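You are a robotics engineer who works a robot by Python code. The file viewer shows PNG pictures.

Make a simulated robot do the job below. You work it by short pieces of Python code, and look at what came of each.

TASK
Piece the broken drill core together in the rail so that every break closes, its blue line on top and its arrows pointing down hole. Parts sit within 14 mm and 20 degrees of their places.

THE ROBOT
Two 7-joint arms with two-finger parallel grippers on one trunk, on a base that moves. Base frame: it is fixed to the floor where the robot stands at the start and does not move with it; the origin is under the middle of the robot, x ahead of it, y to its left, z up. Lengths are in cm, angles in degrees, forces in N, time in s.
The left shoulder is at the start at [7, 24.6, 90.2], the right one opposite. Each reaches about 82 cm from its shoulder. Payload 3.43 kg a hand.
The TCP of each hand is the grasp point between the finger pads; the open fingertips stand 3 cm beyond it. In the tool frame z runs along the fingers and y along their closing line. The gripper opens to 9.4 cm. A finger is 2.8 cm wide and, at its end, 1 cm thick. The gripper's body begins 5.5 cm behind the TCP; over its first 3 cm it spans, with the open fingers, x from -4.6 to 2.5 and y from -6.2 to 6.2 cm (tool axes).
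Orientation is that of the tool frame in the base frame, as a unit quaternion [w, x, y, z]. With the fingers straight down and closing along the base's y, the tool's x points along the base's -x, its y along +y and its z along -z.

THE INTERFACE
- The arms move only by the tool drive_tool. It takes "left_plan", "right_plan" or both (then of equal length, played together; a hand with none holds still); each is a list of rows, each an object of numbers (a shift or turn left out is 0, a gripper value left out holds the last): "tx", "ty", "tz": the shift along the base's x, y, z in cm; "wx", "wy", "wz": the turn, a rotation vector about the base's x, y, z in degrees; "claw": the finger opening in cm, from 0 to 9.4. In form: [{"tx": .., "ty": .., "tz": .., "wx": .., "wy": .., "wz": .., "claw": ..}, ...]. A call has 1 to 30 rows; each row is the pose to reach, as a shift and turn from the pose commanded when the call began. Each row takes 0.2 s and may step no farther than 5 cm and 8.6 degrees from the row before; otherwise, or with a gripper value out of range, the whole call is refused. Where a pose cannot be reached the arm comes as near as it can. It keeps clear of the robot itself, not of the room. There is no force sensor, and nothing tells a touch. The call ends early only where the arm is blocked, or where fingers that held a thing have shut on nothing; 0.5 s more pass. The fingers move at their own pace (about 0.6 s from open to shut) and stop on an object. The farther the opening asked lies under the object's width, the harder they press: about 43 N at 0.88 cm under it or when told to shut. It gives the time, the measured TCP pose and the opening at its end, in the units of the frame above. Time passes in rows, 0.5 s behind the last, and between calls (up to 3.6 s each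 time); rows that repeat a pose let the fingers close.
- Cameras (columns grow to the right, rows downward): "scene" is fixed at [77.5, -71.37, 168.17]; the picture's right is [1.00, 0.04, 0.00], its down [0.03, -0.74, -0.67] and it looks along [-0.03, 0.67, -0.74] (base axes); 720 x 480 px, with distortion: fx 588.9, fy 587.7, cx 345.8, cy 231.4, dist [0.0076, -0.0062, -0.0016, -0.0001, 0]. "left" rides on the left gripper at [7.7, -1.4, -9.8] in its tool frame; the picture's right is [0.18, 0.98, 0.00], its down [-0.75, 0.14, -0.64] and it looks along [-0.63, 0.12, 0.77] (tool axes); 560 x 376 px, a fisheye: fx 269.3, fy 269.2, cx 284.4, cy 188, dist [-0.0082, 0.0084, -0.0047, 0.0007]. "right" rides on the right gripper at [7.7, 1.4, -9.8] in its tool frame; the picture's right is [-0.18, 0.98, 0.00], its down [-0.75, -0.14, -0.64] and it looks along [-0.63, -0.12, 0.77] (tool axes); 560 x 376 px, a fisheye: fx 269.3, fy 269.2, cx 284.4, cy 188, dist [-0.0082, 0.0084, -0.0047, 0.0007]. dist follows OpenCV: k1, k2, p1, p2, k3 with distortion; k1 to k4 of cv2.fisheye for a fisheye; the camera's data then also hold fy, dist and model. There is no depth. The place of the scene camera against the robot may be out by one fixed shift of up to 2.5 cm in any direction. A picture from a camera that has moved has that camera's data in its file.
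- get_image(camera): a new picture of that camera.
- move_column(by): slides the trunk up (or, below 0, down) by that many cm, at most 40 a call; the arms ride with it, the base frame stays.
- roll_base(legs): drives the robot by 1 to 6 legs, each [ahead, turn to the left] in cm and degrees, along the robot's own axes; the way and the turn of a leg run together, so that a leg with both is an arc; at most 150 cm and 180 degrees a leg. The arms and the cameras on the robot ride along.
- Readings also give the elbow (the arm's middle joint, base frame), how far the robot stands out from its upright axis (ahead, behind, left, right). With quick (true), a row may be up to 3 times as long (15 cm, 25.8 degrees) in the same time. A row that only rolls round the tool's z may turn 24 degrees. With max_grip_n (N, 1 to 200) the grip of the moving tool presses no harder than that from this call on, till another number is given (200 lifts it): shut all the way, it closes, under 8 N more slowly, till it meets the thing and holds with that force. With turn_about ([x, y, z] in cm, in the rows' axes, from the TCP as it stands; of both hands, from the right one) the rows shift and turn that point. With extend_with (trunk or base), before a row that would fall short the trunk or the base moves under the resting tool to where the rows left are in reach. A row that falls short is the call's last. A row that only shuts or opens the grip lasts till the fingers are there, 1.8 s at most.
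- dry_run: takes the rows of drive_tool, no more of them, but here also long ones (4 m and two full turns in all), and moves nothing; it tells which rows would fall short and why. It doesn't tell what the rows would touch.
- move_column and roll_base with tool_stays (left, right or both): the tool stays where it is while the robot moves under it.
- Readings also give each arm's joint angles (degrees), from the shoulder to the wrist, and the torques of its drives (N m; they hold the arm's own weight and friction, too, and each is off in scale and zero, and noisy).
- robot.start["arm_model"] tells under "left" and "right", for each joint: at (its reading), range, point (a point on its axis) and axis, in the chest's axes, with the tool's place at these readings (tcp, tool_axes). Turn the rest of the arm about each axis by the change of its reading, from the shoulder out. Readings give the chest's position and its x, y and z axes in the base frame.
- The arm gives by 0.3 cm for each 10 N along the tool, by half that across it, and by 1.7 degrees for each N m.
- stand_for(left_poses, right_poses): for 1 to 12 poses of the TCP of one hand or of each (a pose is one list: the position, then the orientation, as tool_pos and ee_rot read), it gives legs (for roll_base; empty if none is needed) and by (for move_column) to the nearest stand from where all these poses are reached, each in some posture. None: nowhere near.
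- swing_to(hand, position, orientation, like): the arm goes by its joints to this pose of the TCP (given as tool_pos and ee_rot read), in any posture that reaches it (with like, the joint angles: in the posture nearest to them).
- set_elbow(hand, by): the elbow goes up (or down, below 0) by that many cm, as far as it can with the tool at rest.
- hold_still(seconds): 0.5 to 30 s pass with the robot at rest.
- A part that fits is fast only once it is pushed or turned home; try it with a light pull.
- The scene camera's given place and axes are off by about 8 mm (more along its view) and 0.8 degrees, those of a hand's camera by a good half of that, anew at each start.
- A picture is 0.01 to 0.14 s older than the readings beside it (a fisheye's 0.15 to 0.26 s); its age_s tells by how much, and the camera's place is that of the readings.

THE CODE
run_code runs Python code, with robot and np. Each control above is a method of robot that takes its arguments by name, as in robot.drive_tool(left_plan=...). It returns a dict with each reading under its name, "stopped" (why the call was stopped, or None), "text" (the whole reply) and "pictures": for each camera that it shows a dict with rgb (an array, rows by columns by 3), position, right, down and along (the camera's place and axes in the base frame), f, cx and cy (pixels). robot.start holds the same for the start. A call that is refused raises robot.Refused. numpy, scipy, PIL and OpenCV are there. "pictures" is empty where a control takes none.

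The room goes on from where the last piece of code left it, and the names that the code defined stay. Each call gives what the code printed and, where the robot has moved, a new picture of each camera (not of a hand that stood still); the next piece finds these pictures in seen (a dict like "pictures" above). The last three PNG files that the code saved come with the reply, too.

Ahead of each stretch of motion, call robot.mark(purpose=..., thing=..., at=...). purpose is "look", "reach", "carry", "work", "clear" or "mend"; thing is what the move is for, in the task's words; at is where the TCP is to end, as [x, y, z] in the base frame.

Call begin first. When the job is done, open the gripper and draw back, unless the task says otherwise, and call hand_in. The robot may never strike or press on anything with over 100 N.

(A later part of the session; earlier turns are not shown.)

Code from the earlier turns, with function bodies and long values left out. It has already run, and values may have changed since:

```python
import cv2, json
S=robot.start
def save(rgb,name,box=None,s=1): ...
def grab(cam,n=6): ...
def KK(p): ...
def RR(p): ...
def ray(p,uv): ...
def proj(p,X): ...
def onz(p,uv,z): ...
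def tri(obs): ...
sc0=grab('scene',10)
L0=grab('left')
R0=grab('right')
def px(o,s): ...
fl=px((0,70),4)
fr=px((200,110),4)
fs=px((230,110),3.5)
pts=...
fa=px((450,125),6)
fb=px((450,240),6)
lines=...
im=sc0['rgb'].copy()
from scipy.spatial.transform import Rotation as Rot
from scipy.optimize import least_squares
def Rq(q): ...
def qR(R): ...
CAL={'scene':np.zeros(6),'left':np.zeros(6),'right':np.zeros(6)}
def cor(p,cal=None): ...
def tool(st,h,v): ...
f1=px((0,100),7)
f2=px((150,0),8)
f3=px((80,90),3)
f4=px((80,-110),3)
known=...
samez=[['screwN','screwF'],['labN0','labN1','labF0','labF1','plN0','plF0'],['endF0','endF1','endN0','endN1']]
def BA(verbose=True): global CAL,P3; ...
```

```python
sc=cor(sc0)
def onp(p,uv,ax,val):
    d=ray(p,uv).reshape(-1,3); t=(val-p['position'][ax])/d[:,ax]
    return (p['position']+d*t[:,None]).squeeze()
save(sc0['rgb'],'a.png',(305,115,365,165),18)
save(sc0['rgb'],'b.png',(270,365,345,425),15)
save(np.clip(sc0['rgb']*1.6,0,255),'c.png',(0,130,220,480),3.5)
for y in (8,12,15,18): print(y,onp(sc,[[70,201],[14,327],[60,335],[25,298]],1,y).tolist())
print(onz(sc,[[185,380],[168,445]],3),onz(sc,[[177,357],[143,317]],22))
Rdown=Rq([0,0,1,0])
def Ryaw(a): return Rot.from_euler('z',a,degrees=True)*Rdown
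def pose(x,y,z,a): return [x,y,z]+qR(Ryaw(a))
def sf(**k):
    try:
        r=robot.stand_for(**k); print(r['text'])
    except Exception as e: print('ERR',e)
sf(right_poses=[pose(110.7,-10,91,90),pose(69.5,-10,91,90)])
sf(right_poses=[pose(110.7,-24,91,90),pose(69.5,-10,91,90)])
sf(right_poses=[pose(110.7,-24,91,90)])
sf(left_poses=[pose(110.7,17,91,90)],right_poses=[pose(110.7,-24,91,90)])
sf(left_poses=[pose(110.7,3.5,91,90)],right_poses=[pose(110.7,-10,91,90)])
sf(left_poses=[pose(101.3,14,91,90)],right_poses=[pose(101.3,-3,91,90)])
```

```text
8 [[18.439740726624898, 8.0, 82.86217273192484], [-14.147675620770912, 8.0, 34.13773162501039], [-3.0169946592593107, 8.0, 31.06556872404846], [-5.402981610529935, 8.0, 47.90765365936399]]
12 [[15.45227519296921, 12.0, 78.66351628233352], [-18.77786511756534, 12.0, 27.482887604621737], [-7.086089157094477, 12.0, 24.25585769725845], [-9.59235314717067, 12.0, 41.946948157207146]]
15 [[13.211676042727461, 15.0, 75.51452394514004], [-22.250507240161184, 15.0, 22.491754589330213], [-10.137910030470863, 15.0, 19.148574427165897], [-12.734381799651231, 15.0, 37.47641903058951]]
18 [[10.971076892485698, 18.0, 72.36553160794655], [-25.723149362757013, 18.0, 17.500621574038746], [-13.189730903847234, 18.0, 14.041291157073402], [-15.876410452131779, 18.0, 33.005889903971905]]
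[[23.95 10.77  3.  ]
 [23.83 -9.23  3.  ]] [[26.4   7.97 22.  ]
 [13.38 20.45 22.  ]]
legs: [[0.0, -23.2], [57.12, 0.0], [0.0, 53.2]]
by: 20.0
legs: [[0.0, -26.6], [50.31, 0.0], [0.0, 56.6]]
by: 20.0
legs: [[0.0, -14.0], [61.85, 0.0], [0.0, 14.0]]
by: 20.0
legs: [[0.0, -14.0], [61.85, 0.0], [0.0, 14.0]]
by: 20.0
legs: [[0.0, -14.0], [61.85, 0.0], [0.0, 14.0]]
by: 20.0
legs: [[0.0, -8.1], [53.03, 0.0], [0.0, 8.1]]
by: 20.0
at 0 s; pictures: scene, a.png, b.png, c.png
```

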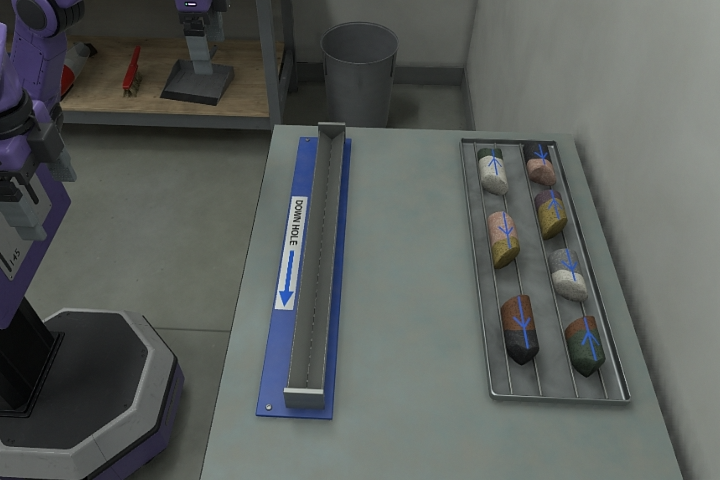

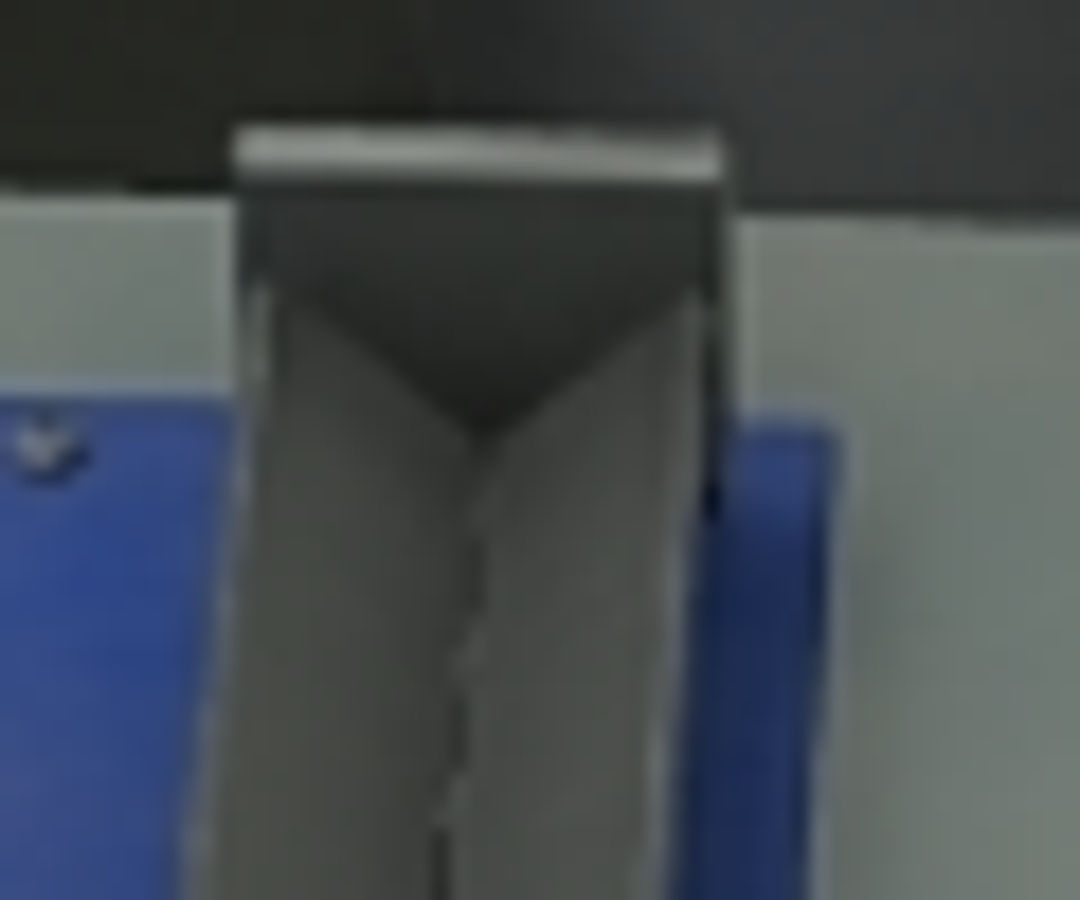

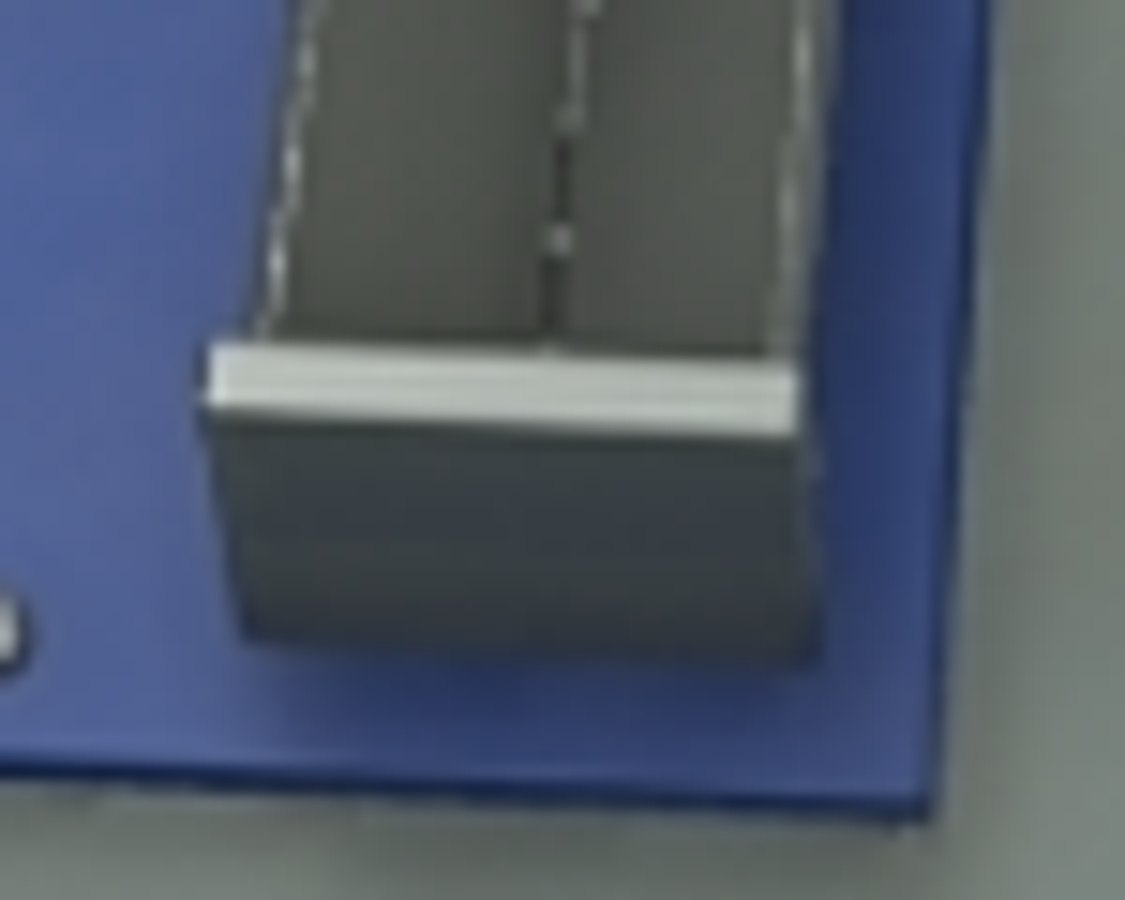

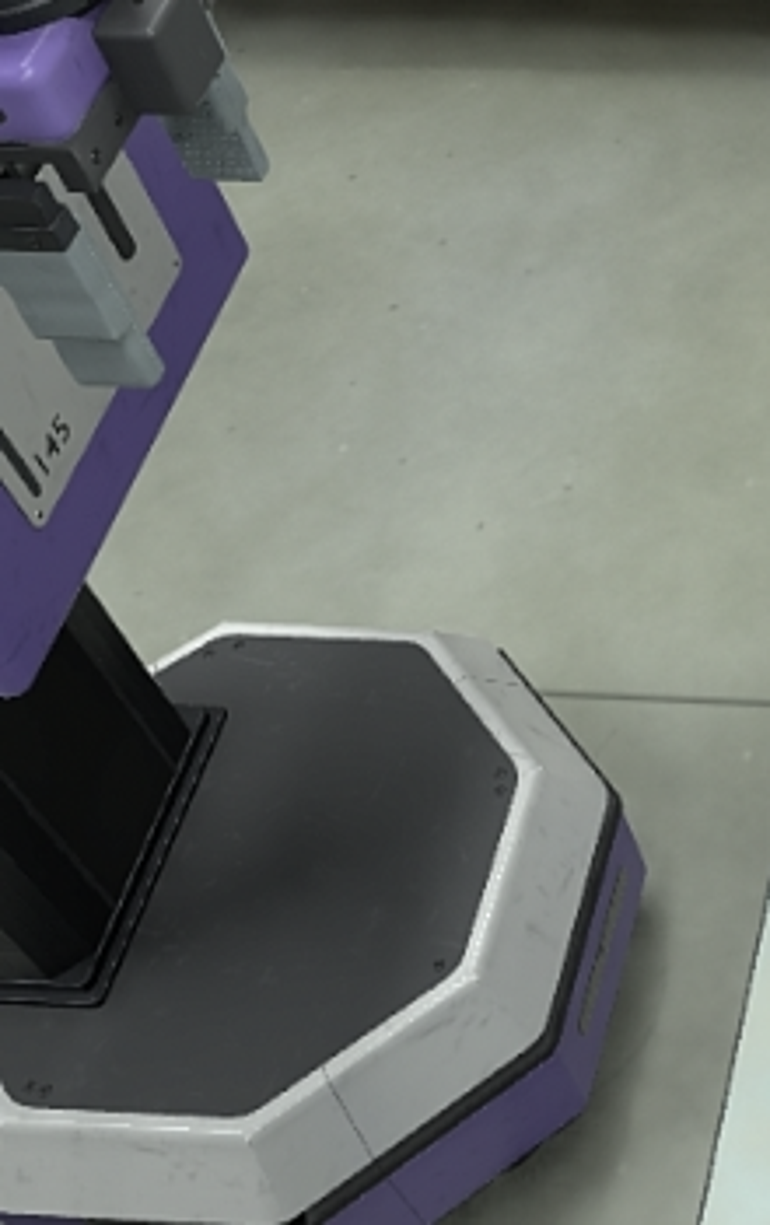

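```python
g=px((305,115),18)
top=onz(sc,[g(236,128),g(722,135),g(236,172),g(722,182)],91.4); print('far plate top',top)
yF=top[2:,1].mean()
print('V',onp(sc,[g(272,285),g(485,445),g(697,290),g(712,520)],1,yF))
g=px((270,365),15)
print('near plate top',onz(sc,[g(210,342),g(800,365),g(205,408),g(797,434)],91.4))
print('near plate foot',onz(sc,[g(243,640),g(820,665)],86.67))
print('V edges near',onz(sc,[g(270,300),g(785,300)],89.6), onz(sc,g(553,300),87.2))
g=px((0,130),3.5)
def sym(a,b):
    o=least_squares(lambda x: np.r_[proj(sc,x)-a,proj(sc,x*[1,-1,1])-b],[10,10,50]); return o.x,o.fun
print('chest',sym(g(248,252),g(14,696)))
print('column',sym(g(192,735),g(95,952)))
print('base top',sym(g(535,768),g(472,975)))
Lc=cor(L0);Rc=cor(R0)
print('leg feet',onz(Rc,[[192,94],[387,62],[68,138]],0),onz(Lc,[[292,45],[100,36]],0))
# orthophoto of the tray at the core-axis height
def ortho(p,x0,x1,y0,y1,z,s=20):
    xs=np.arange(x0,x1,1/s)+.5/s; ys=np.arange(y1,y0,-1/s)-.5/s
    X,Y=np.meshgrid(xs,ys); uv=proj(p,np.c_[X.ravel(),Y.ravel(),np.full(X.size,z)]).reshape(*X.shape,2).astype(np.float32)
    return cv2.remap(np.clip(p['rgb'],0,255).astype(np.uint8),uv[...,0],uv[...,1],cv2.INTER_CUBIC)
# silhouettes: tangent rays in the x-z plane
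def ang(uv):
    d=ray(sc,uv); return np.arctan2(d[0],-d[2])
for k,l,r in [('F',fb(323,540),fb(515,540)),('G',fb(712,650),fb(908,610)),('C',fa(240,660),fa(403,660)),('A',fa(176,260),fa(330,260)),('D',fa(527,540),fa(688,500)),('E',fb(608,200),fb(795,200))]:
    a,b=ang(l),ang(r); m=ang((lines[k][0]+lines[k][1])/2)
    for zc in (88.8,):
        D=(sc['position'][2]-zc)/np.cos((a+b)/2); print(k,'dia',2*D*np.sin((b-a)/2),'xc',sc['position'][0]+D*np.sin((a+b)/2))
print('rods',onz(sc,[fb(370,915),fb(546,925),fb(764,935),fb(941,942),fa(148,108),fa(271,112),fa(421,115)],86.9))
print('tray',onz(sc,[fb(245,925),fb(1083,965),fa(68,80),fa(635,95)],87.6))
```

```text
far plate top [[66.72 24.56 91.4 ]
 [72.22 24.68 91.4 ]
 [66.79 23.77 91.4 ]
 [72.26 23.84 91.4 ]]
V [[67.13 23.8  89.78]
 [69.5  23.8  87.54]
 [71.97 23.8  89.88]
 [72.12 23.8  86.52]]
near plate top [[ 66.87 -34.16  91.4 ]
 [ 72.29 -34.13  91.4 ]
 [ 66.9  -34.81  91.4 ]
 [ 72.32 -34.81  91.4 ]]
near plate foot [[ 66.87 -34.85  86.67]
 [ 72.38 -34.84  86.67]]
V edges near [[ 67.12 -32.81  89.6 ]
 [ 71.97 -32.58  89.6 ]] [ 69.54 -31.47  87.2 ]
chest (array([12.01, 16.43, 74.02]), array([-1.02, -0.52,  0.85,  0.43]))
column (array([-6.63,  9.06, 26.83]), array([-0.25, -0.11,  0.23,  0.1 ]))
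base top (array([20.11,  8.55, 24.84]), array([ 0.06,  0.02, -0.05, -0.02]))
leg feet [[  63.64  -71.99    0.  ]
 [  63.92   25.05    0.  ]
 [  63.92 -170.19    0.  ]] [[ 62.06  24.63   0.  ]
 [ 62.85 -71.88   0.  ]]
F dia 4.653659377721294 xc 101.31028563947152
G dia 4.69905451256943 xc 110.64516199969825
C dia 4.515020972470759 xc 101.27160138659316
A dia 4.739715883646936 xc 101.22448163400767
D dia 4.709622832877912 xc 110.55534084739925
E dia 4.700775427648161 xc 110.60118199820228
rods [[ 99.21 -31.07  86.9 ]
 [103.4  -31.13  86.9 ]
 [108.56 -31.14  86.9 ]
 [112.74 -31.12  86.9 ]
 [ 99.08  24.83  86.9 ]
 [103.29  24.79  86.9 ]
 [108.42  24.85  86.9 ]]
tray [[ 96.02 -31.83  87.6 ]
 [115.62 -31.9   87.6 ]
 [ 96.28  25.36  87.6 ]
 [115.62  25.38  87.6 ]]
at 0 s; pictures: none, as the robot has not moved
```

```python
AM=S['arm_model']
def rotm(a,t):
    a=np.array(a)/np.linalg.norm(a); K=np.array([[0,-a[2],a[1]],[a[2],0,-a[0]],[-a[1],a[0],0]])
    return np.eye(3)+np.sin(t)*K+(1-np.cos(t))*K@K
def FK(h,q):
    m=AM[h]; R=np.eye(3); t=np.zeros(3); P=[]; A=[]
    for i in range(7):
        p=np.array(m['point'][i]); P.append(R@p+t); A.append(R@np.array(m['axis'][i]))
        Ri=rotm(m['axis'][i],np.radians(q[i]-m['at'][i])); t=t+R@(p-Ri@p); R=R@Ri
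    return R@np.array(m['tcp'])+t, R@np.array(m['tool_axes']).T, np.array(P), np.array(A)
for q4 in (2,10,20,30,40,60,120,135,144):
    q=list(AM['left']['at']); q[3]=q4; _,_,P,_=FK('left',q); print(q4,np.linalg.norm(P[5]-P[1]))
def row(d,R,claw=None):
    w=np.degrees(R.as_rotvec()) if isinstance(R,Rot) else R
    r=dict(tx=float(d[0]),ty=float(d[1]),tz=float(d[2]),wx=float(w[0]),wy=float(w[1]),wz=float(w[2]))
    if claw is not None: r['claw']=float(claw)
    return r
def virt(h,stand,wps):
    bx,by,hd,up=stand; Rz=Rot.from_euler('z',-hd,degrees=True); rows=[]
    for x,y,z,a in wps:
        p=Rz.apply([x-bx,y-by,z-up]); rows.append(row(p-np.array(S[h+'_tool_pos']),[0,0,a-hd]))
    try:
        r=robot.dry_run(**{h+'_plan':rows}); return r
    except Exception as e: print('ERR',e)
r=virt('left',(34,-16,-45,28),[(90,-10,104,0),(110.7,3.5,100,90),(110.7,3.5,91.2,90),(110.7,3.5,100,90),(90,-13,102,0),(69.5,-30,100,-90),(69.5,-30,93.2,-90)])
print(r)
```

```text
2 62.49201119624956
10 62.67905525623591
20 62.4856683885722
30 61.81919002362055
40 60.6847733816923
60 57.050817178440184
120 36.54843375025035
135 29.656015954060553
144 25.29252418671622
{'stopped': None, 'text': 'every row is in reach', 'every row is in reach': '', 'pictures': {}}
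at 0 s; pictures: scene
```

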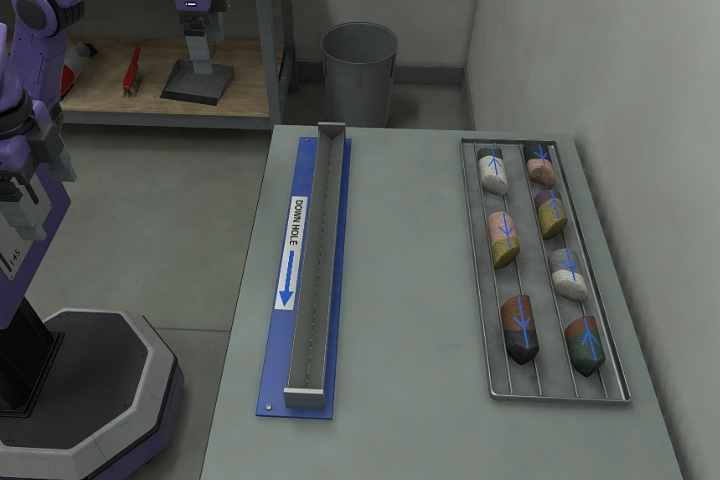

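```python
def cyc(x,y,a0,yp,a1,zh=100):
    return [(x,y,zh,a0),(x,y,91.2,a0),(x,y,zh,a0),((x+69.5)/2,(y+yp)/2,zh,(a0+a1)/2),(69.5,yp+3,zh,a1),(69.5,yp+3,93.2,a1),(69.5,yp,93.2,a1),(69.5,yp,zh,a1)]
for st in [(35.5,-3,-30,26),(36,-3,-30,30),(36,-3,-30,22)]:
    print(st)
    print(virt('left',st,cyc(110.7,3.5,90,-30.6,-90))['text'])
    print(virt('left',st,cyc(101.3,-3,-90,-22.6,-90)+cyc(110.7,17,-90,-15,-90))['text'])
    print(virt('left',st,cyc(101.3,-21.5,-90,-7.5,-90))['text'])
    s2=(st[0],st[1],30,st[3])
    print(virt('right',s2,cyc(110.7,-24,-90,1,90))['text'])
    print(virt('right',s2,cyc(101.3,14.4,-90,8.5,90))['text'])
    print(virt('right',s2,cyc(101.3,14.4,90,8.5,270))['text'])
    print(virt('right',s2,cyc(110.7,-10,90,15.7,90))['text'])
```

```text
(35.5, -3, -30, 26)
every row is in reach
every row is in reach
left hand would fall short: row 5, 6 (row 5: joint 1, 4 at its end (1 is at the shoulder); short by 0.4 cm and 0.0 degrees; another posture of the arm reaches the last pose; with extend_with the robot looks for a place from which the rows are in reach)
every row is in reach
every row is in reach
every row is in reach
every row is in reach
(36, -3, -30, 30)
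every row is in reach
every row is in reach
left hand would fall short: row 5, 6 (row 5: joint 4 at its end (1 is at the shoulder); short by 0.8 cm and 0.0 degrees; another posture of the arm reaches the last pose; with extend_with the robot looks for a place from which the rows are in reach)
every row is in reach
every row is in reach
every row is in reach
every row is in reach
(36, -3, -30, 22)
every row is in reach
every row is in reach
left hand would fall short: row 6 (row 6: joint 4 at its end (1 is at the shoulder); short by 5.6 cm and 0.0 degrees; another posture of the arm reaches the last pose; with extend_with the robot looks for a place from which the rows are in reach)
every row is in reach
every row is in reach
every row is in reach
every row is in reach
at 0 s; pictures: scene
```

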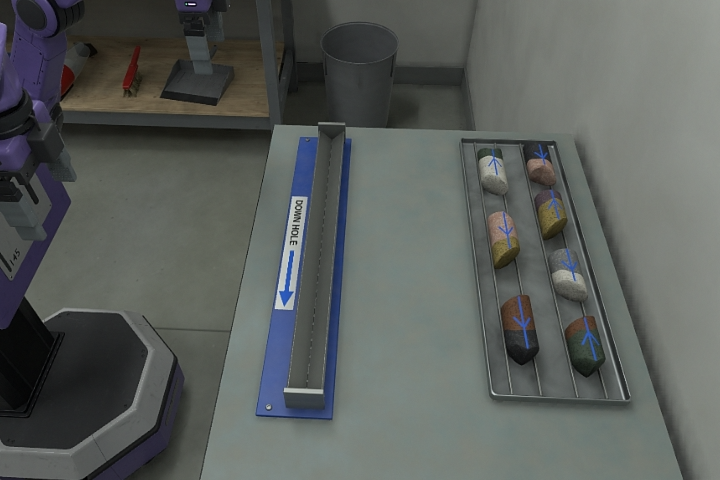

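```python
for st,h2 in [((39,-1.5,-25,26),22),((39.5,-1.5,-26,28),22),((40,-1,-25,26),20)]:
    print(st)
    print(virt('left',st,cyc(110.7,3.5,90,-30.6,-90))['text'])
    print(virt('left',st,cyc(101.3,-3,-90,-22.6,-90)+cyc(110.7,17,-90,-15,-90))['text'])
    print(virt('left',st,cyc(101.3,-22.5,-90,-6.5,-90))['text'])
    s2=(st[0],st[1],h2,st[3])
    print(virt('right',s2,cyc(110.7,-24,-90,0,90))['text'])
    print(virt('right',s2,cyc(101.3,15,-90,8.5,90))['text'])
    print(virt('right',s2,cyc(110.7,-10,90,17,90))['text'])
# larger views of each piece
def sharp(im,a=1.0,s=1.0):
    return np.clip(im+a*(im-cv2.GaussianBlur(im,(0,0),s)),0,255)
tiles=[]
for k in 'EAGFBCD':
    c=(lines[k][0]+lines[k][1])/2+[0,7]
    t=sharp(sc0['rgb'])[int(c[1])-40:int(c[1])+40,int(c[0])-26:int(c[0])+26]
    t=255*(t/255)**0.7
    tiles.append(cv2.resize(t,None,fx=7,fy=7,interpolation=cv2.INTER_CUBIC))
tiles.append(tiles[0]*0)
save(np.clip(np.vstack([np.hstack(tiles[:4]),np.hstack(tiles[4:])]),0,255),'a.png')
```

```text
(39, -1.5, -25, 26)
every row is in reach
every row is in reach
every row is in reach
every row is in reach
every row is in reach
every row is in reach
(39.5, -1.5, -26, 28)
every row is in reach
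every row is in reach
left hand would fall short: row 5, 6 (row 5: joint 1, 4 at its end (1 is at the shoulder); short by 0.7 cm and 0.0 degrees; another posture of the arm reaches the last pose; with extend_with the robot looks for a place from which the rows are in reach)
every row is in reach
every row is in reach
every row is in reach
(40, -1, -25, 26)
every row is in reach
every row is in reach
every row is in reach
every row is in reach
every row is in reach
every row is in reach
at 0 s; pictures: scene, a.png
```

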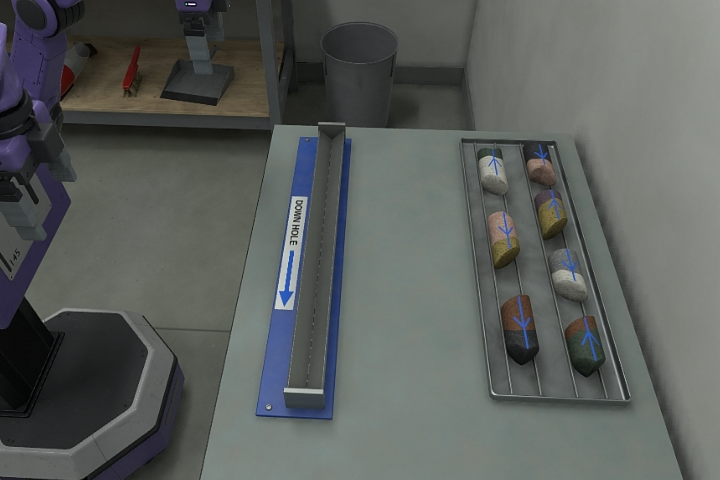

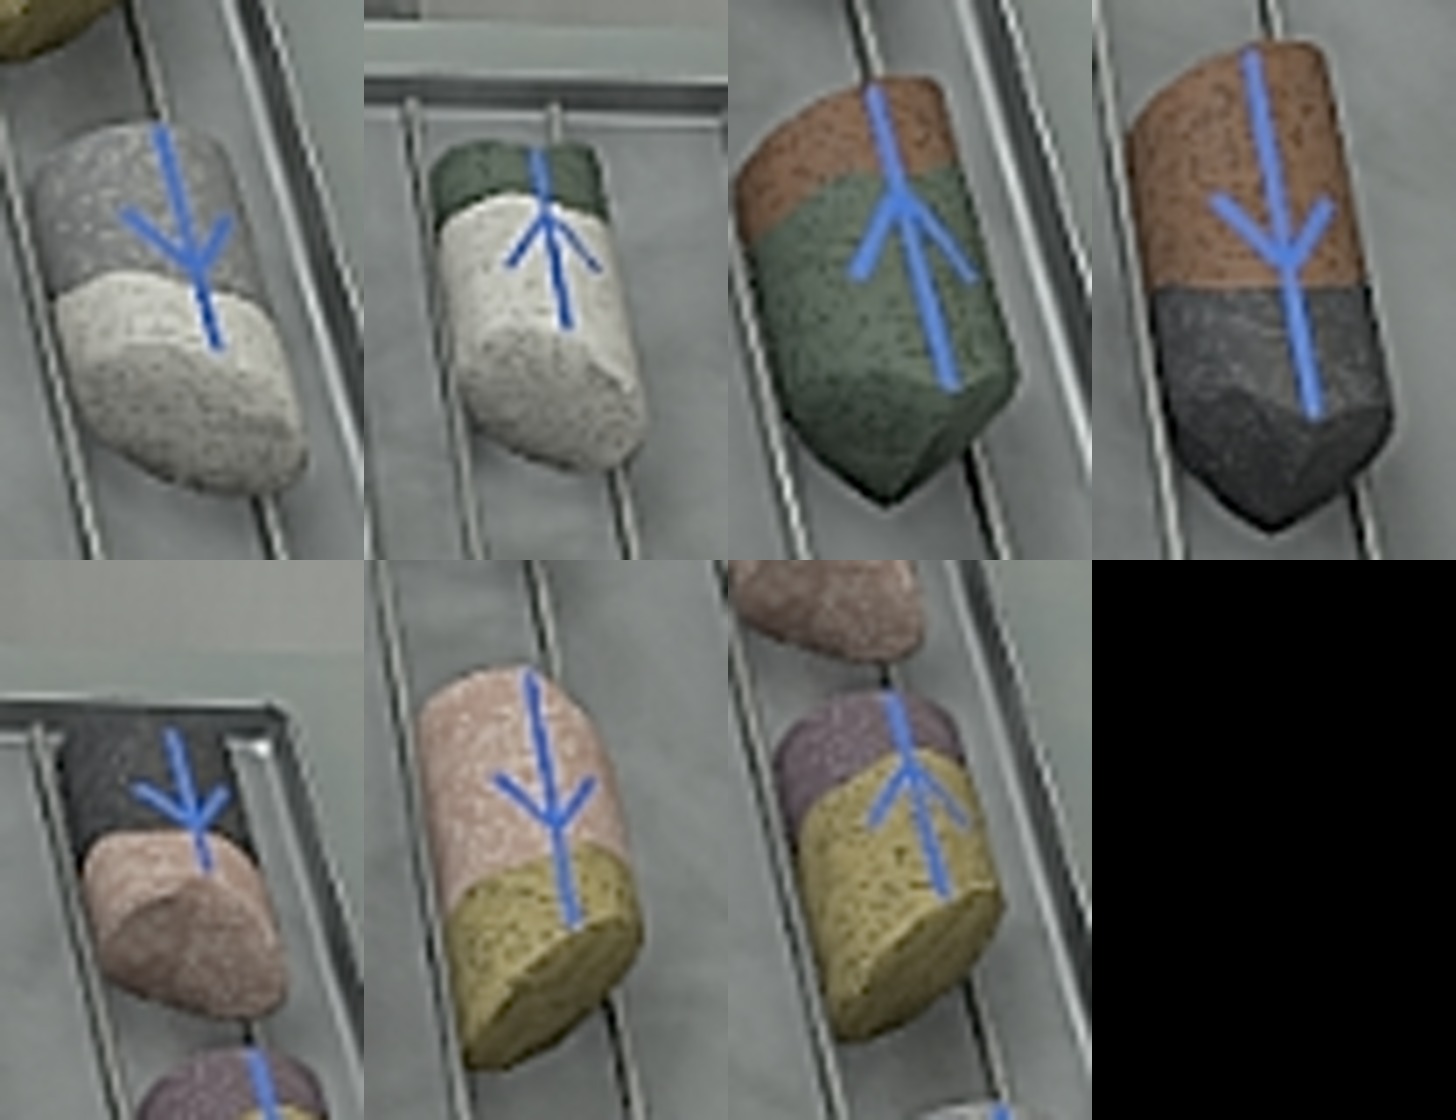

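```python
RAD=2.36
def cylview(p,xc,zc,y0,y1,s=28,w=3.2,gam=0.7):
    ys=np.arange(y0,y1,1/s)+.5/s; xs=np.arange(w,-w,-1/s)-.5/s
    Y,X=np.meshgrid(ys,xs); Z=zc+np.sqrt(np.maximum(RAD**2-X**2,0))
    uv=proj(p,np.c_[X.ravel()+xc,Y.ravel(),Z.ravel()]).reshape(*X.shape,2).astype(np.float32)
    im=cv2.remap((255*(np.clip(p['rgb'],0,255)/255)**gam).astype(np.uint8),uv[...,0],uv[...,1],cv2.INTER_CUBIC)
    im=np.ascontiguousarray(im)
    for y in range(int(np.ceil(y0)),int(y1)+1):
        u=int((y-y0)*s); cv2.line(im,(u,0),(u,8),(255,255,0),1)
        if y%2==0: cv2.putText(im,str(y),(u-10,20),0,0.4,(255,255,0),1)
    for x in (-RAD,0,RAD):
        v=int((w-x)*s); im[v,::6]=(255,0,0)
    return im
save(np.vstack([cylview(sc,101.28,88.75,-30,24),cylview(sc,110.6,88.75,-30,24)]),'a.png')
# lower tips of the pointed ends
print(onz(sc,[fb(430,750),fb(820,826)],86.4))
```

```text
[[101.45 -26.24  86.4 ]
 [110.73 -27.89  86.4 ]]
at 0 s; pictures: a.png
```

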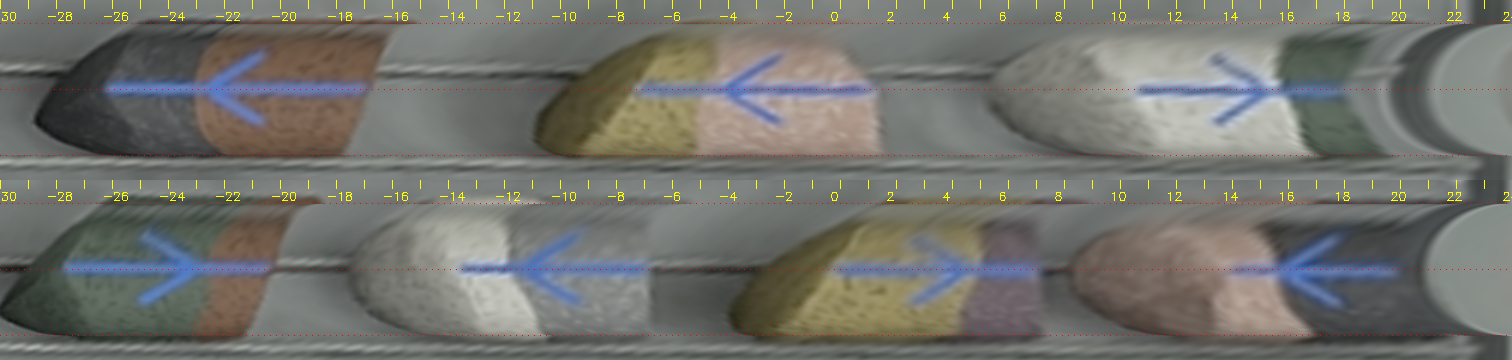

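```python
robot.mark(purpose='reach',thing='yellow and purple core piece',at=[110.6,3.5,91.2])
r=robot.move_column(by=26,tool_stays='left'); print(r['text'])
if not r['stopped']:
    r=robot.roll_base(legs=[[34.1,0],[5.6,-25]]); print(r['text'])
ST=r
```

```text
t: 4.3
left_tool_pos: [49.51, 17.85, 113.28]
left_ee_rot: [0.001, 0.0, 1.0, 0.0]
left_finger_gap: 9.41
left_joint angles: [162.4, 2.6, 12.7, 97.1, 15.4, -78.5, 36.4]
left_joint torques: [10.26, 0.72, 2.0, -9.01, -0.49, -0.07, 0.01]
left_elbow: [18.68, 25.42, 143.04]
right_tool_pos: [36.96, -20.81, 140.74]
right_ee_rot: [0.001, 0.0, 1.0, 0.001]
right_finger_gap: 9.4
right_joint angles: [169.4, 29.6, 51.7, 75.5, 43.8, -163.8, 111.6]
right_joint torques: [9.22, -2.93, 2.9, -6.05, 0.1, -0.27, -0.09]
right_elbow: [13.63, -37.04, 141.56]
trunk travel left (down, up): [-74.2, 9.8]
robot x, y, heading: [-0.13, -0.05, 0.0]
stands out: [55.3, 27.2, 30.9, 45.0]
chest position: [0.01, -0.11, 116.13]
chest axes: [[1.0, 0.0, -0.0001], [0.0, 1.0, 0.0001], [0.0001, -0.0001, 1.0]]
t: 8.5
left_tool_pos: [92.02, -6.26, 113.32]
left_ee_rot: [0.0, 0.22, 0.976, -0.001]
left_finger_gap: 9.41
left_joint angles: [162.6, 2.7, 12.7, 97.2, 15.4, -78.6, 36.4]
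left_joint torques: [10.59, 0.67, 2.12, -9.11, -0.42, -0.05, 0.01]
left_elbow: [67.17, 13.67, 143.31]
right_tool_pos: [64.07, -35.85, 140.84]
right_ee_rot: [0.0, 0.219, 0.976, 0.001]
right_finger_gap: 9.4
right_joint angles: [169.7, 29.4, 51.4, 75.4, 44.2, -163.9, 111.5]
right_joint torques: [8.77, -2.64, 2.96, -5.81, 0.01, -0.19, -0.06]
right_elbow: [36.06, -40.4, 141.81]
trunk travel left (down, up): [-74.2, 9.8]
robot x, y, heading: [39.14, -1.03, -25.3]
stands out: [55.2, 27.2, 30.9, 44.8]
chest position: [39.61, -1.14, 116.12]
chest axes: [[0.9037, -0.4282, 0.0003], [0.4282, 0.9037, -0.0003], [-0.0001, 0.0004, 1.0]]
at 9 s; pictures: scene, right, left
```

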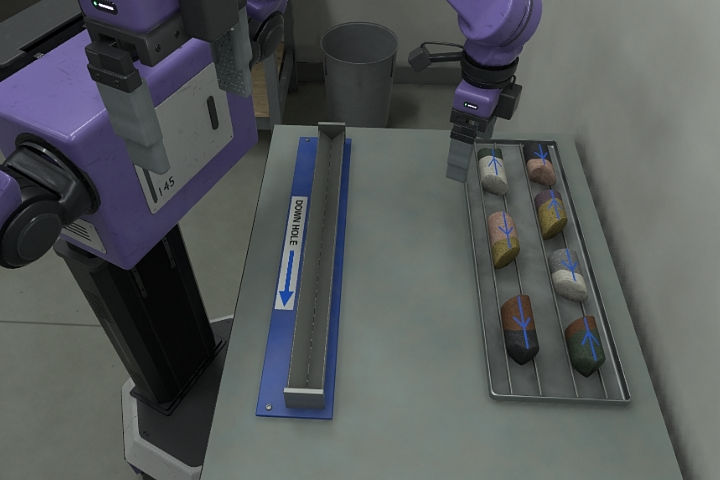

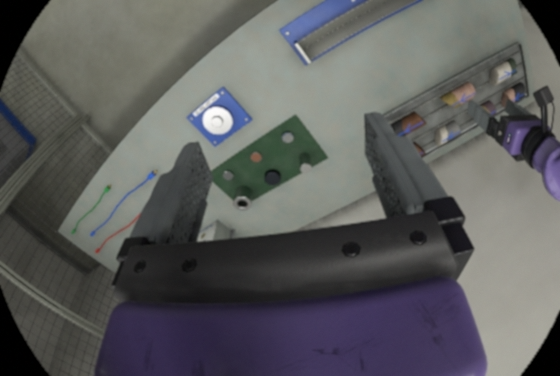

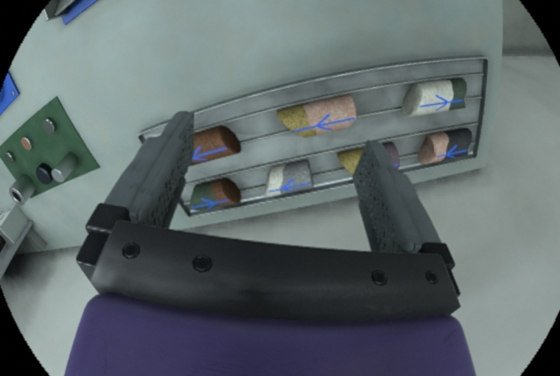

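```python
def G(cam,n=6):
    p=grab(cam,n); p['cam']=cam; return p
sc1=G('scene'); L1=G('left'); R1=G('right'); ST1=ST
save(L1['rgb'],'a.png',(180,50,500,230),5)
save(R1['rgb'],'b.png',(270,0,560,180),5)
save(sc1['rgb'],'c.png',(400,0,600,190),6)
print(onz(sc,[[463,86],[470,128],[693,478],[668,430]],0), onz(sc,[[572,134],[683,478]],86.1))
```

```text
[[121.07 172.35   0.  ]
 [121.6  140.25   0.  ]
 [168.99 -10.15   0.  ]
 [166.39   3.31   0.  ]] [[120.24  29.48  86.1 ]
 [120.37 -41.93  86.1 ]]
at 9 s; pictures: a.png, b.png, c.png
```

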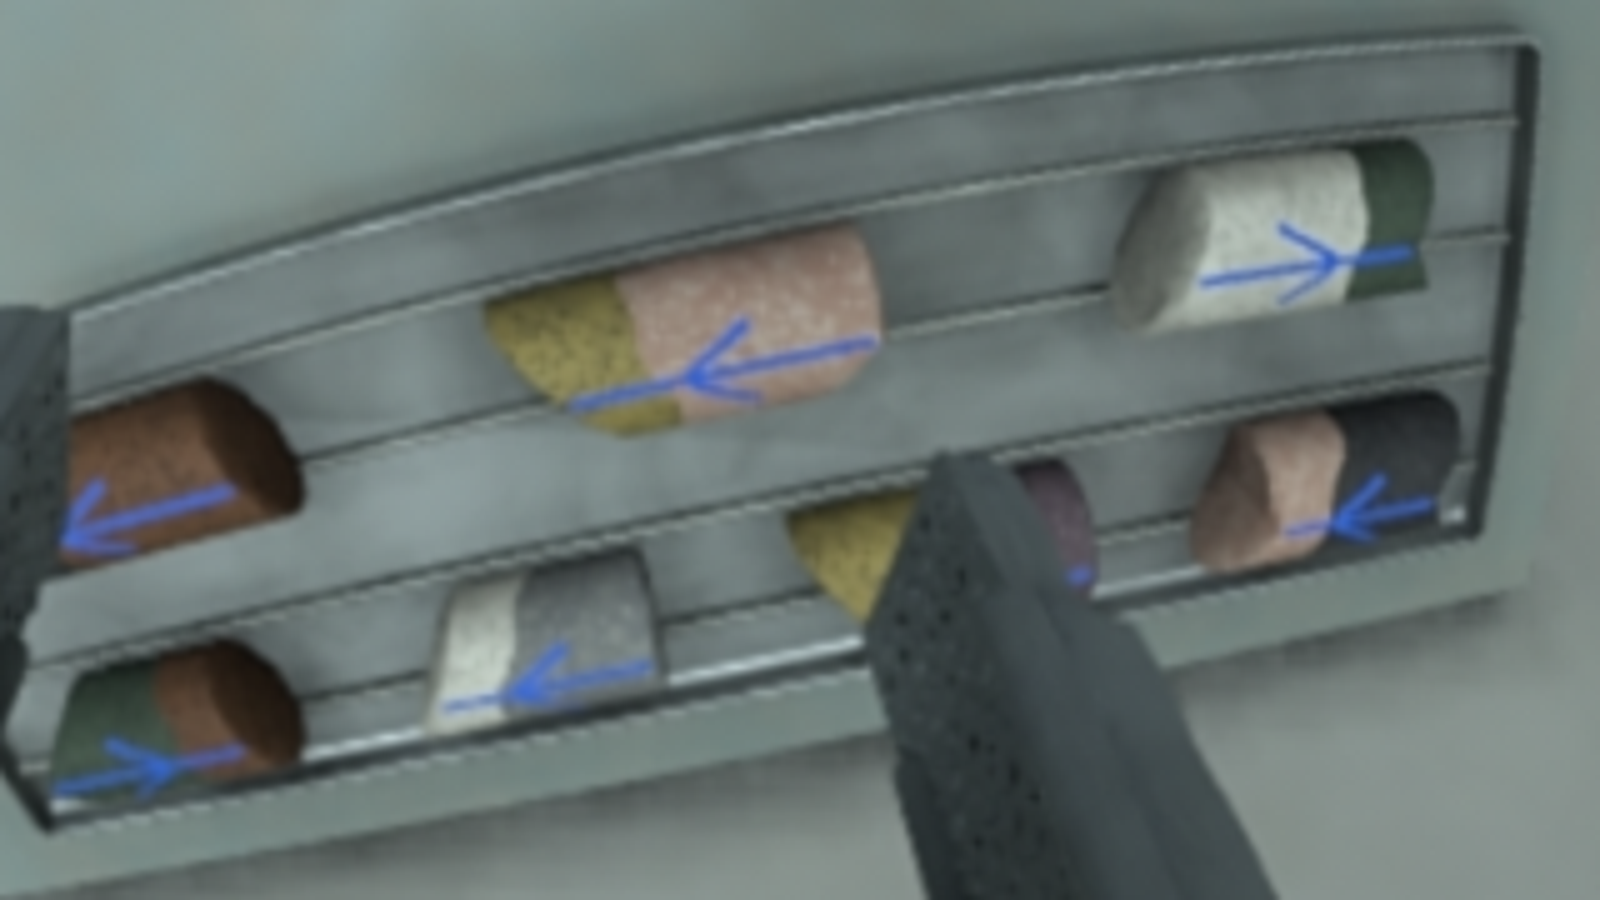

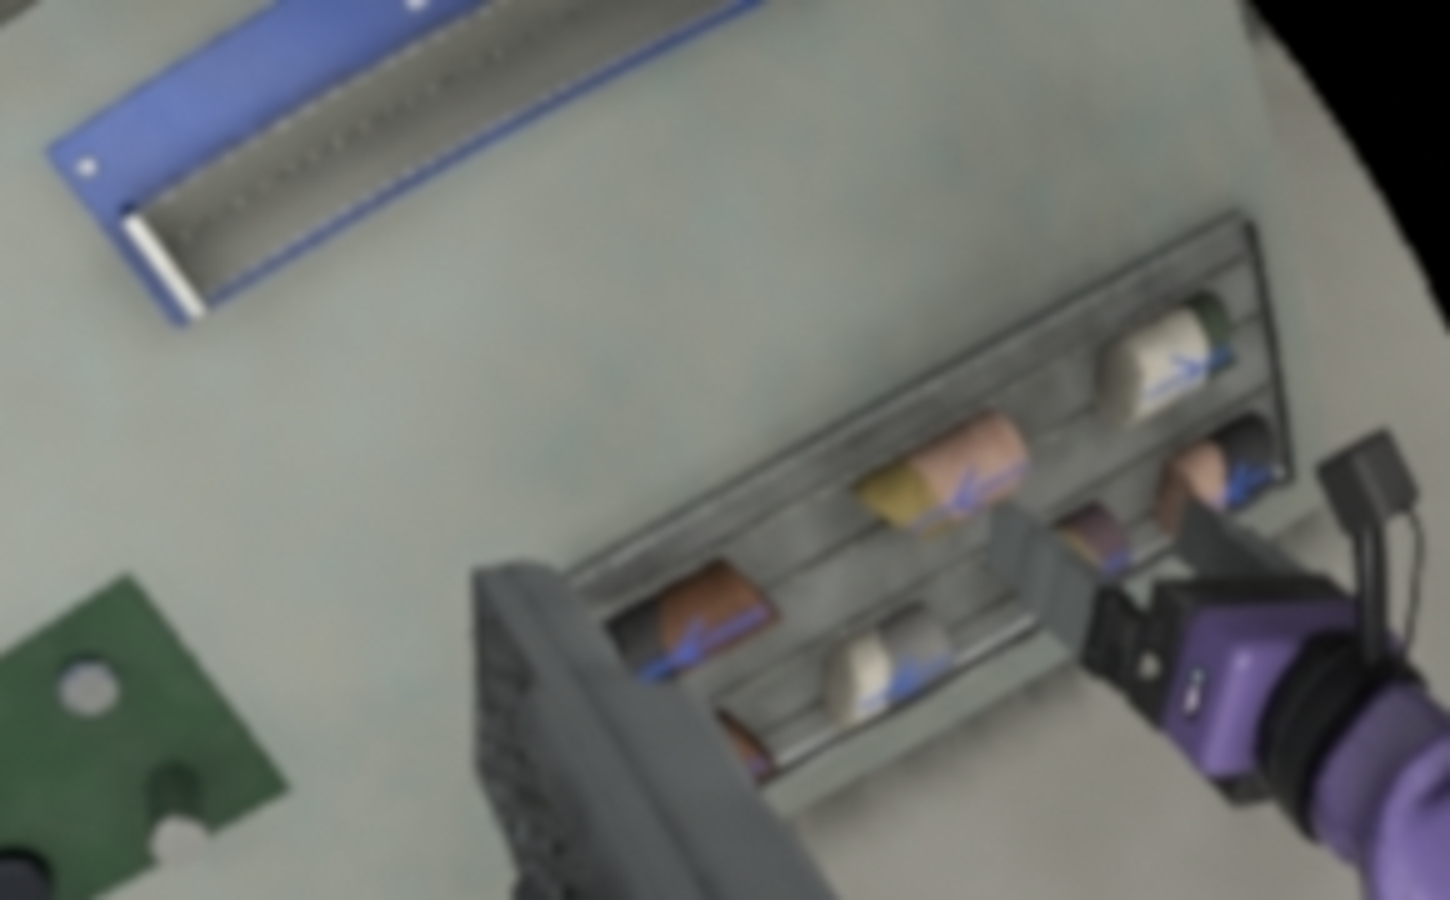

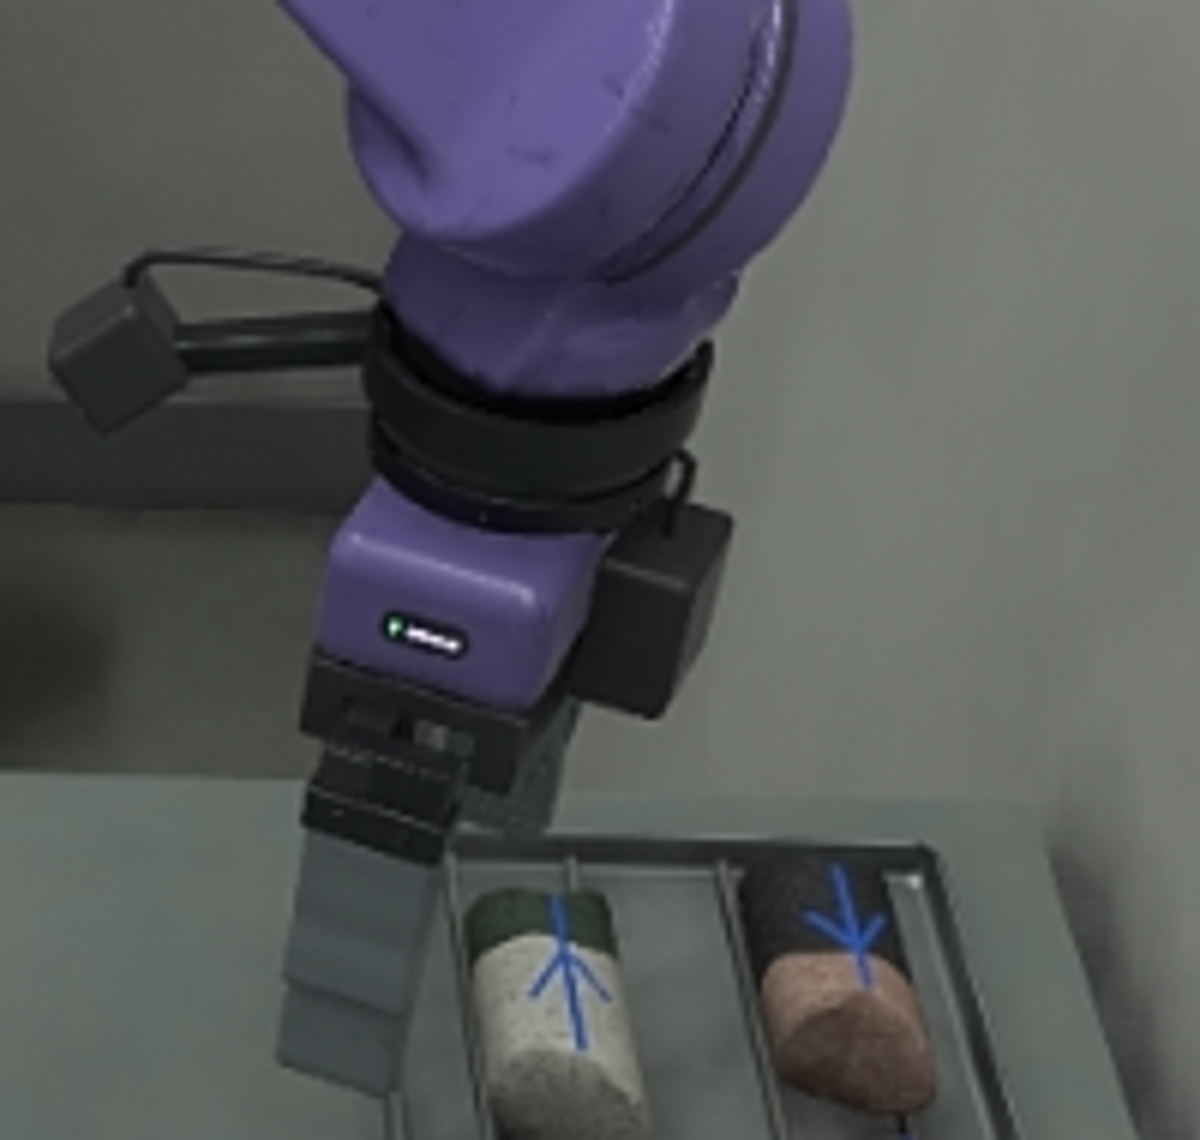

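```python
g=px((180,50),5); h=px((270,0),5); k_=px((400,0),6)
obsL={'A0':g(1201,285),'A1':g(1413,253),'B0':g(1434,504),'B1':g(1287,531),'C0':g(877,340),'C1':g(571,406),'D1':g(1090,573),'E0':g(652,664),'E1':g(444,709),'F0':g(235,490),'G0':g(55,791),'G1':g(245,750)}
for n,uv in obsL.items(): pts[n]=[(sc0,lines[n[0]][int(n[1])]),(L1,uv)]
samez.append(list(obsL))
pts['screwN'].append((R1,h(87,167))); pts['plN0'].append((R1,h(46,150)))
pts['C0'].append((R1,h(1027,464))); pts['F0'].append((R1,h(772,608)))
known.append((sc1,tool(ST1,'left',[0,-5.7,3]),k_(334,1080),1.0))
BA()
save(sc1['rgb'],'a.png',(110,50,270,190),7)
print(proj(cor(sc1),[tool(ST1,'right',[0,-5.7,3]),tool(ST1,'right',[0,4.7,3])]))
```

```text
{'scene': array([ 0.23,  1.23,  1.16, -0.8 , -0.42, -0.22]), 'left': array([ 0.18,  0.11,  0.38, -0.33,  0.38,  0.39]), 'right': array([-0.  ,  0.32, -0.57,  0.02,  0.14, -0.09])} 17.1788561049298
screwN [ 64.5  -35.07  86.79] [0.11 0.13 0.17] [[0.3, 0.1], [0.0, 0.1], [-0.1, 0.3], [0.1, -0.3]]
screwF [64.37 24.58 86.77] [0.16 0.18 0.18] [[-0.1, 0.0], [-0.1, 0.2], [-0.2, -0.2]]
labN0 [ 63.12 -18.15  86.56] [0.11 0.13 0.15] [[0.4, -0.4], [0.1, 0.2], [0.1, 0.4]]
labN1 [ 66.14 -18.16  86.57] [0.12 0.13 0.15] [[0.4, -0.2], [-0.1, -0.4], [0.3, 0.3]]
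labF0 [63.06  7.89 86.55] [0.13 0.14 0.15] [[-0.1, 0.1], [-0.0, -0.0], [-0.1, -0.1]]
labF1 [66.12  7.82 86.55] [0.14 0.15 0.15] [[0.0, -0.1], [0.1, 0.1]]
tabc [56.64 30.21 85.89] [0.17 0.23 0.24] [[0.0, -0.0], [0.0, 0.1], [-0.0, 0.1]]
plN0 [ 62.8  -36.15  86.53] [0.11 0.12 0.15] [[-0.2, 0.1], [-0.4, 0.6], [-0.2, -0.3], [0.1, -0.1]]
plF0 [62.62 25.64 86.53] [0.16 0.18 0.15] [[-0.2, 0.5], [0.1, 0.1], [-0.7, -0.3]]
endF0 [66.88 24.54 91.3 ] [0.16 0.18 0.16] [[0.2, -0.4], [0.1, 0.9], [-0.0, 0.4]]
endF1 [72.38 24.59 91.3 ] [0.17 0.19 0.17] [[-0.3, 0.4], [1.1, -0.5], [0.1, 0.5]]
endN0 [ 67.04 -34.89  91.29] [0.12 0.15 0.17] [[-0.4, 0.0], [0.1, -0.1]]
endN1 [ 72.5  -34.85  91.3 ] [0.13 0.15 0.17] [[-0.1, -0.5], [0.3, -0.0]]
A0 [101.63  10.95  90.92] [0.18 0.22 0.2 ] [[0.4, 0.0], [-0.0, -0.3]]
A1 [101.61  18.25  90.92] [0.19 0.26 0.2 ] [[0.4, 0.2], [0.1, -0.3]]
B0 [110.97  20.25  90.92] [0.23 0.28 0.2 ] [[0.2, -0.1], [-0.0, -0.2]]
B1 [110.88  14.35  90.92] [0.22 0.24 0.2 ] [[-0.0, -0.1], [-0.1, 0.0]]
C0 [101.6    1.42  90.93] [0.16 0.17 0.19] [[0.1, 0.2], [0.1, 0.1], [-0.1, -0.3]]
C1 [101.62  -7.01  90.92] [0.15 0.15 0.19] [[0.0, -0.1], [-0.0, 0.0]]
D1 [110.93   7.34  90.92] [0.21 0.21 0.2 ] [[-0.0, -0.0], [-0.0, 0.0]]
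E0 [111.    -6.7   90.92] [0.19 0.16 0.19] [[-0.3, 0.0], [0.1, 0.3]]
E1 [111.02 -13.37  90.92] [0.17 0.15 0.19] [[-0.1, 0.1], [0.1, 0.1]]
F0 [101.66 -16.72  90.92] [0.13 0.14 0.19] [[0.2, -0.3], [-0.0, 0.1], [-0.7, -0.4]]
G0 [111.1  -27.6   90.92] [0.16 0.16 0.19] [[-0.1, 0.0], [0.0, 0.2]]
G1 [111.05 -20.23  90.92] [0.16 0.15 0.19] [[-0.2, 0.1], [0.1, 0.3]]
scene [-0.12 -0.04]
scene [ 0.22 -0.2 ]
scene [ 0.03 -0.44]
scene [-0.1  -0.08]
left [1.05 0.78]
left [-1.39 -0.02]
right [2.07 0.13]
right [-1.29  1.83]
scene [-0.35 -0.47]
[[144.13 170.23]
 [229.48  94.01]]
at 9 s; pictures: a.png
```

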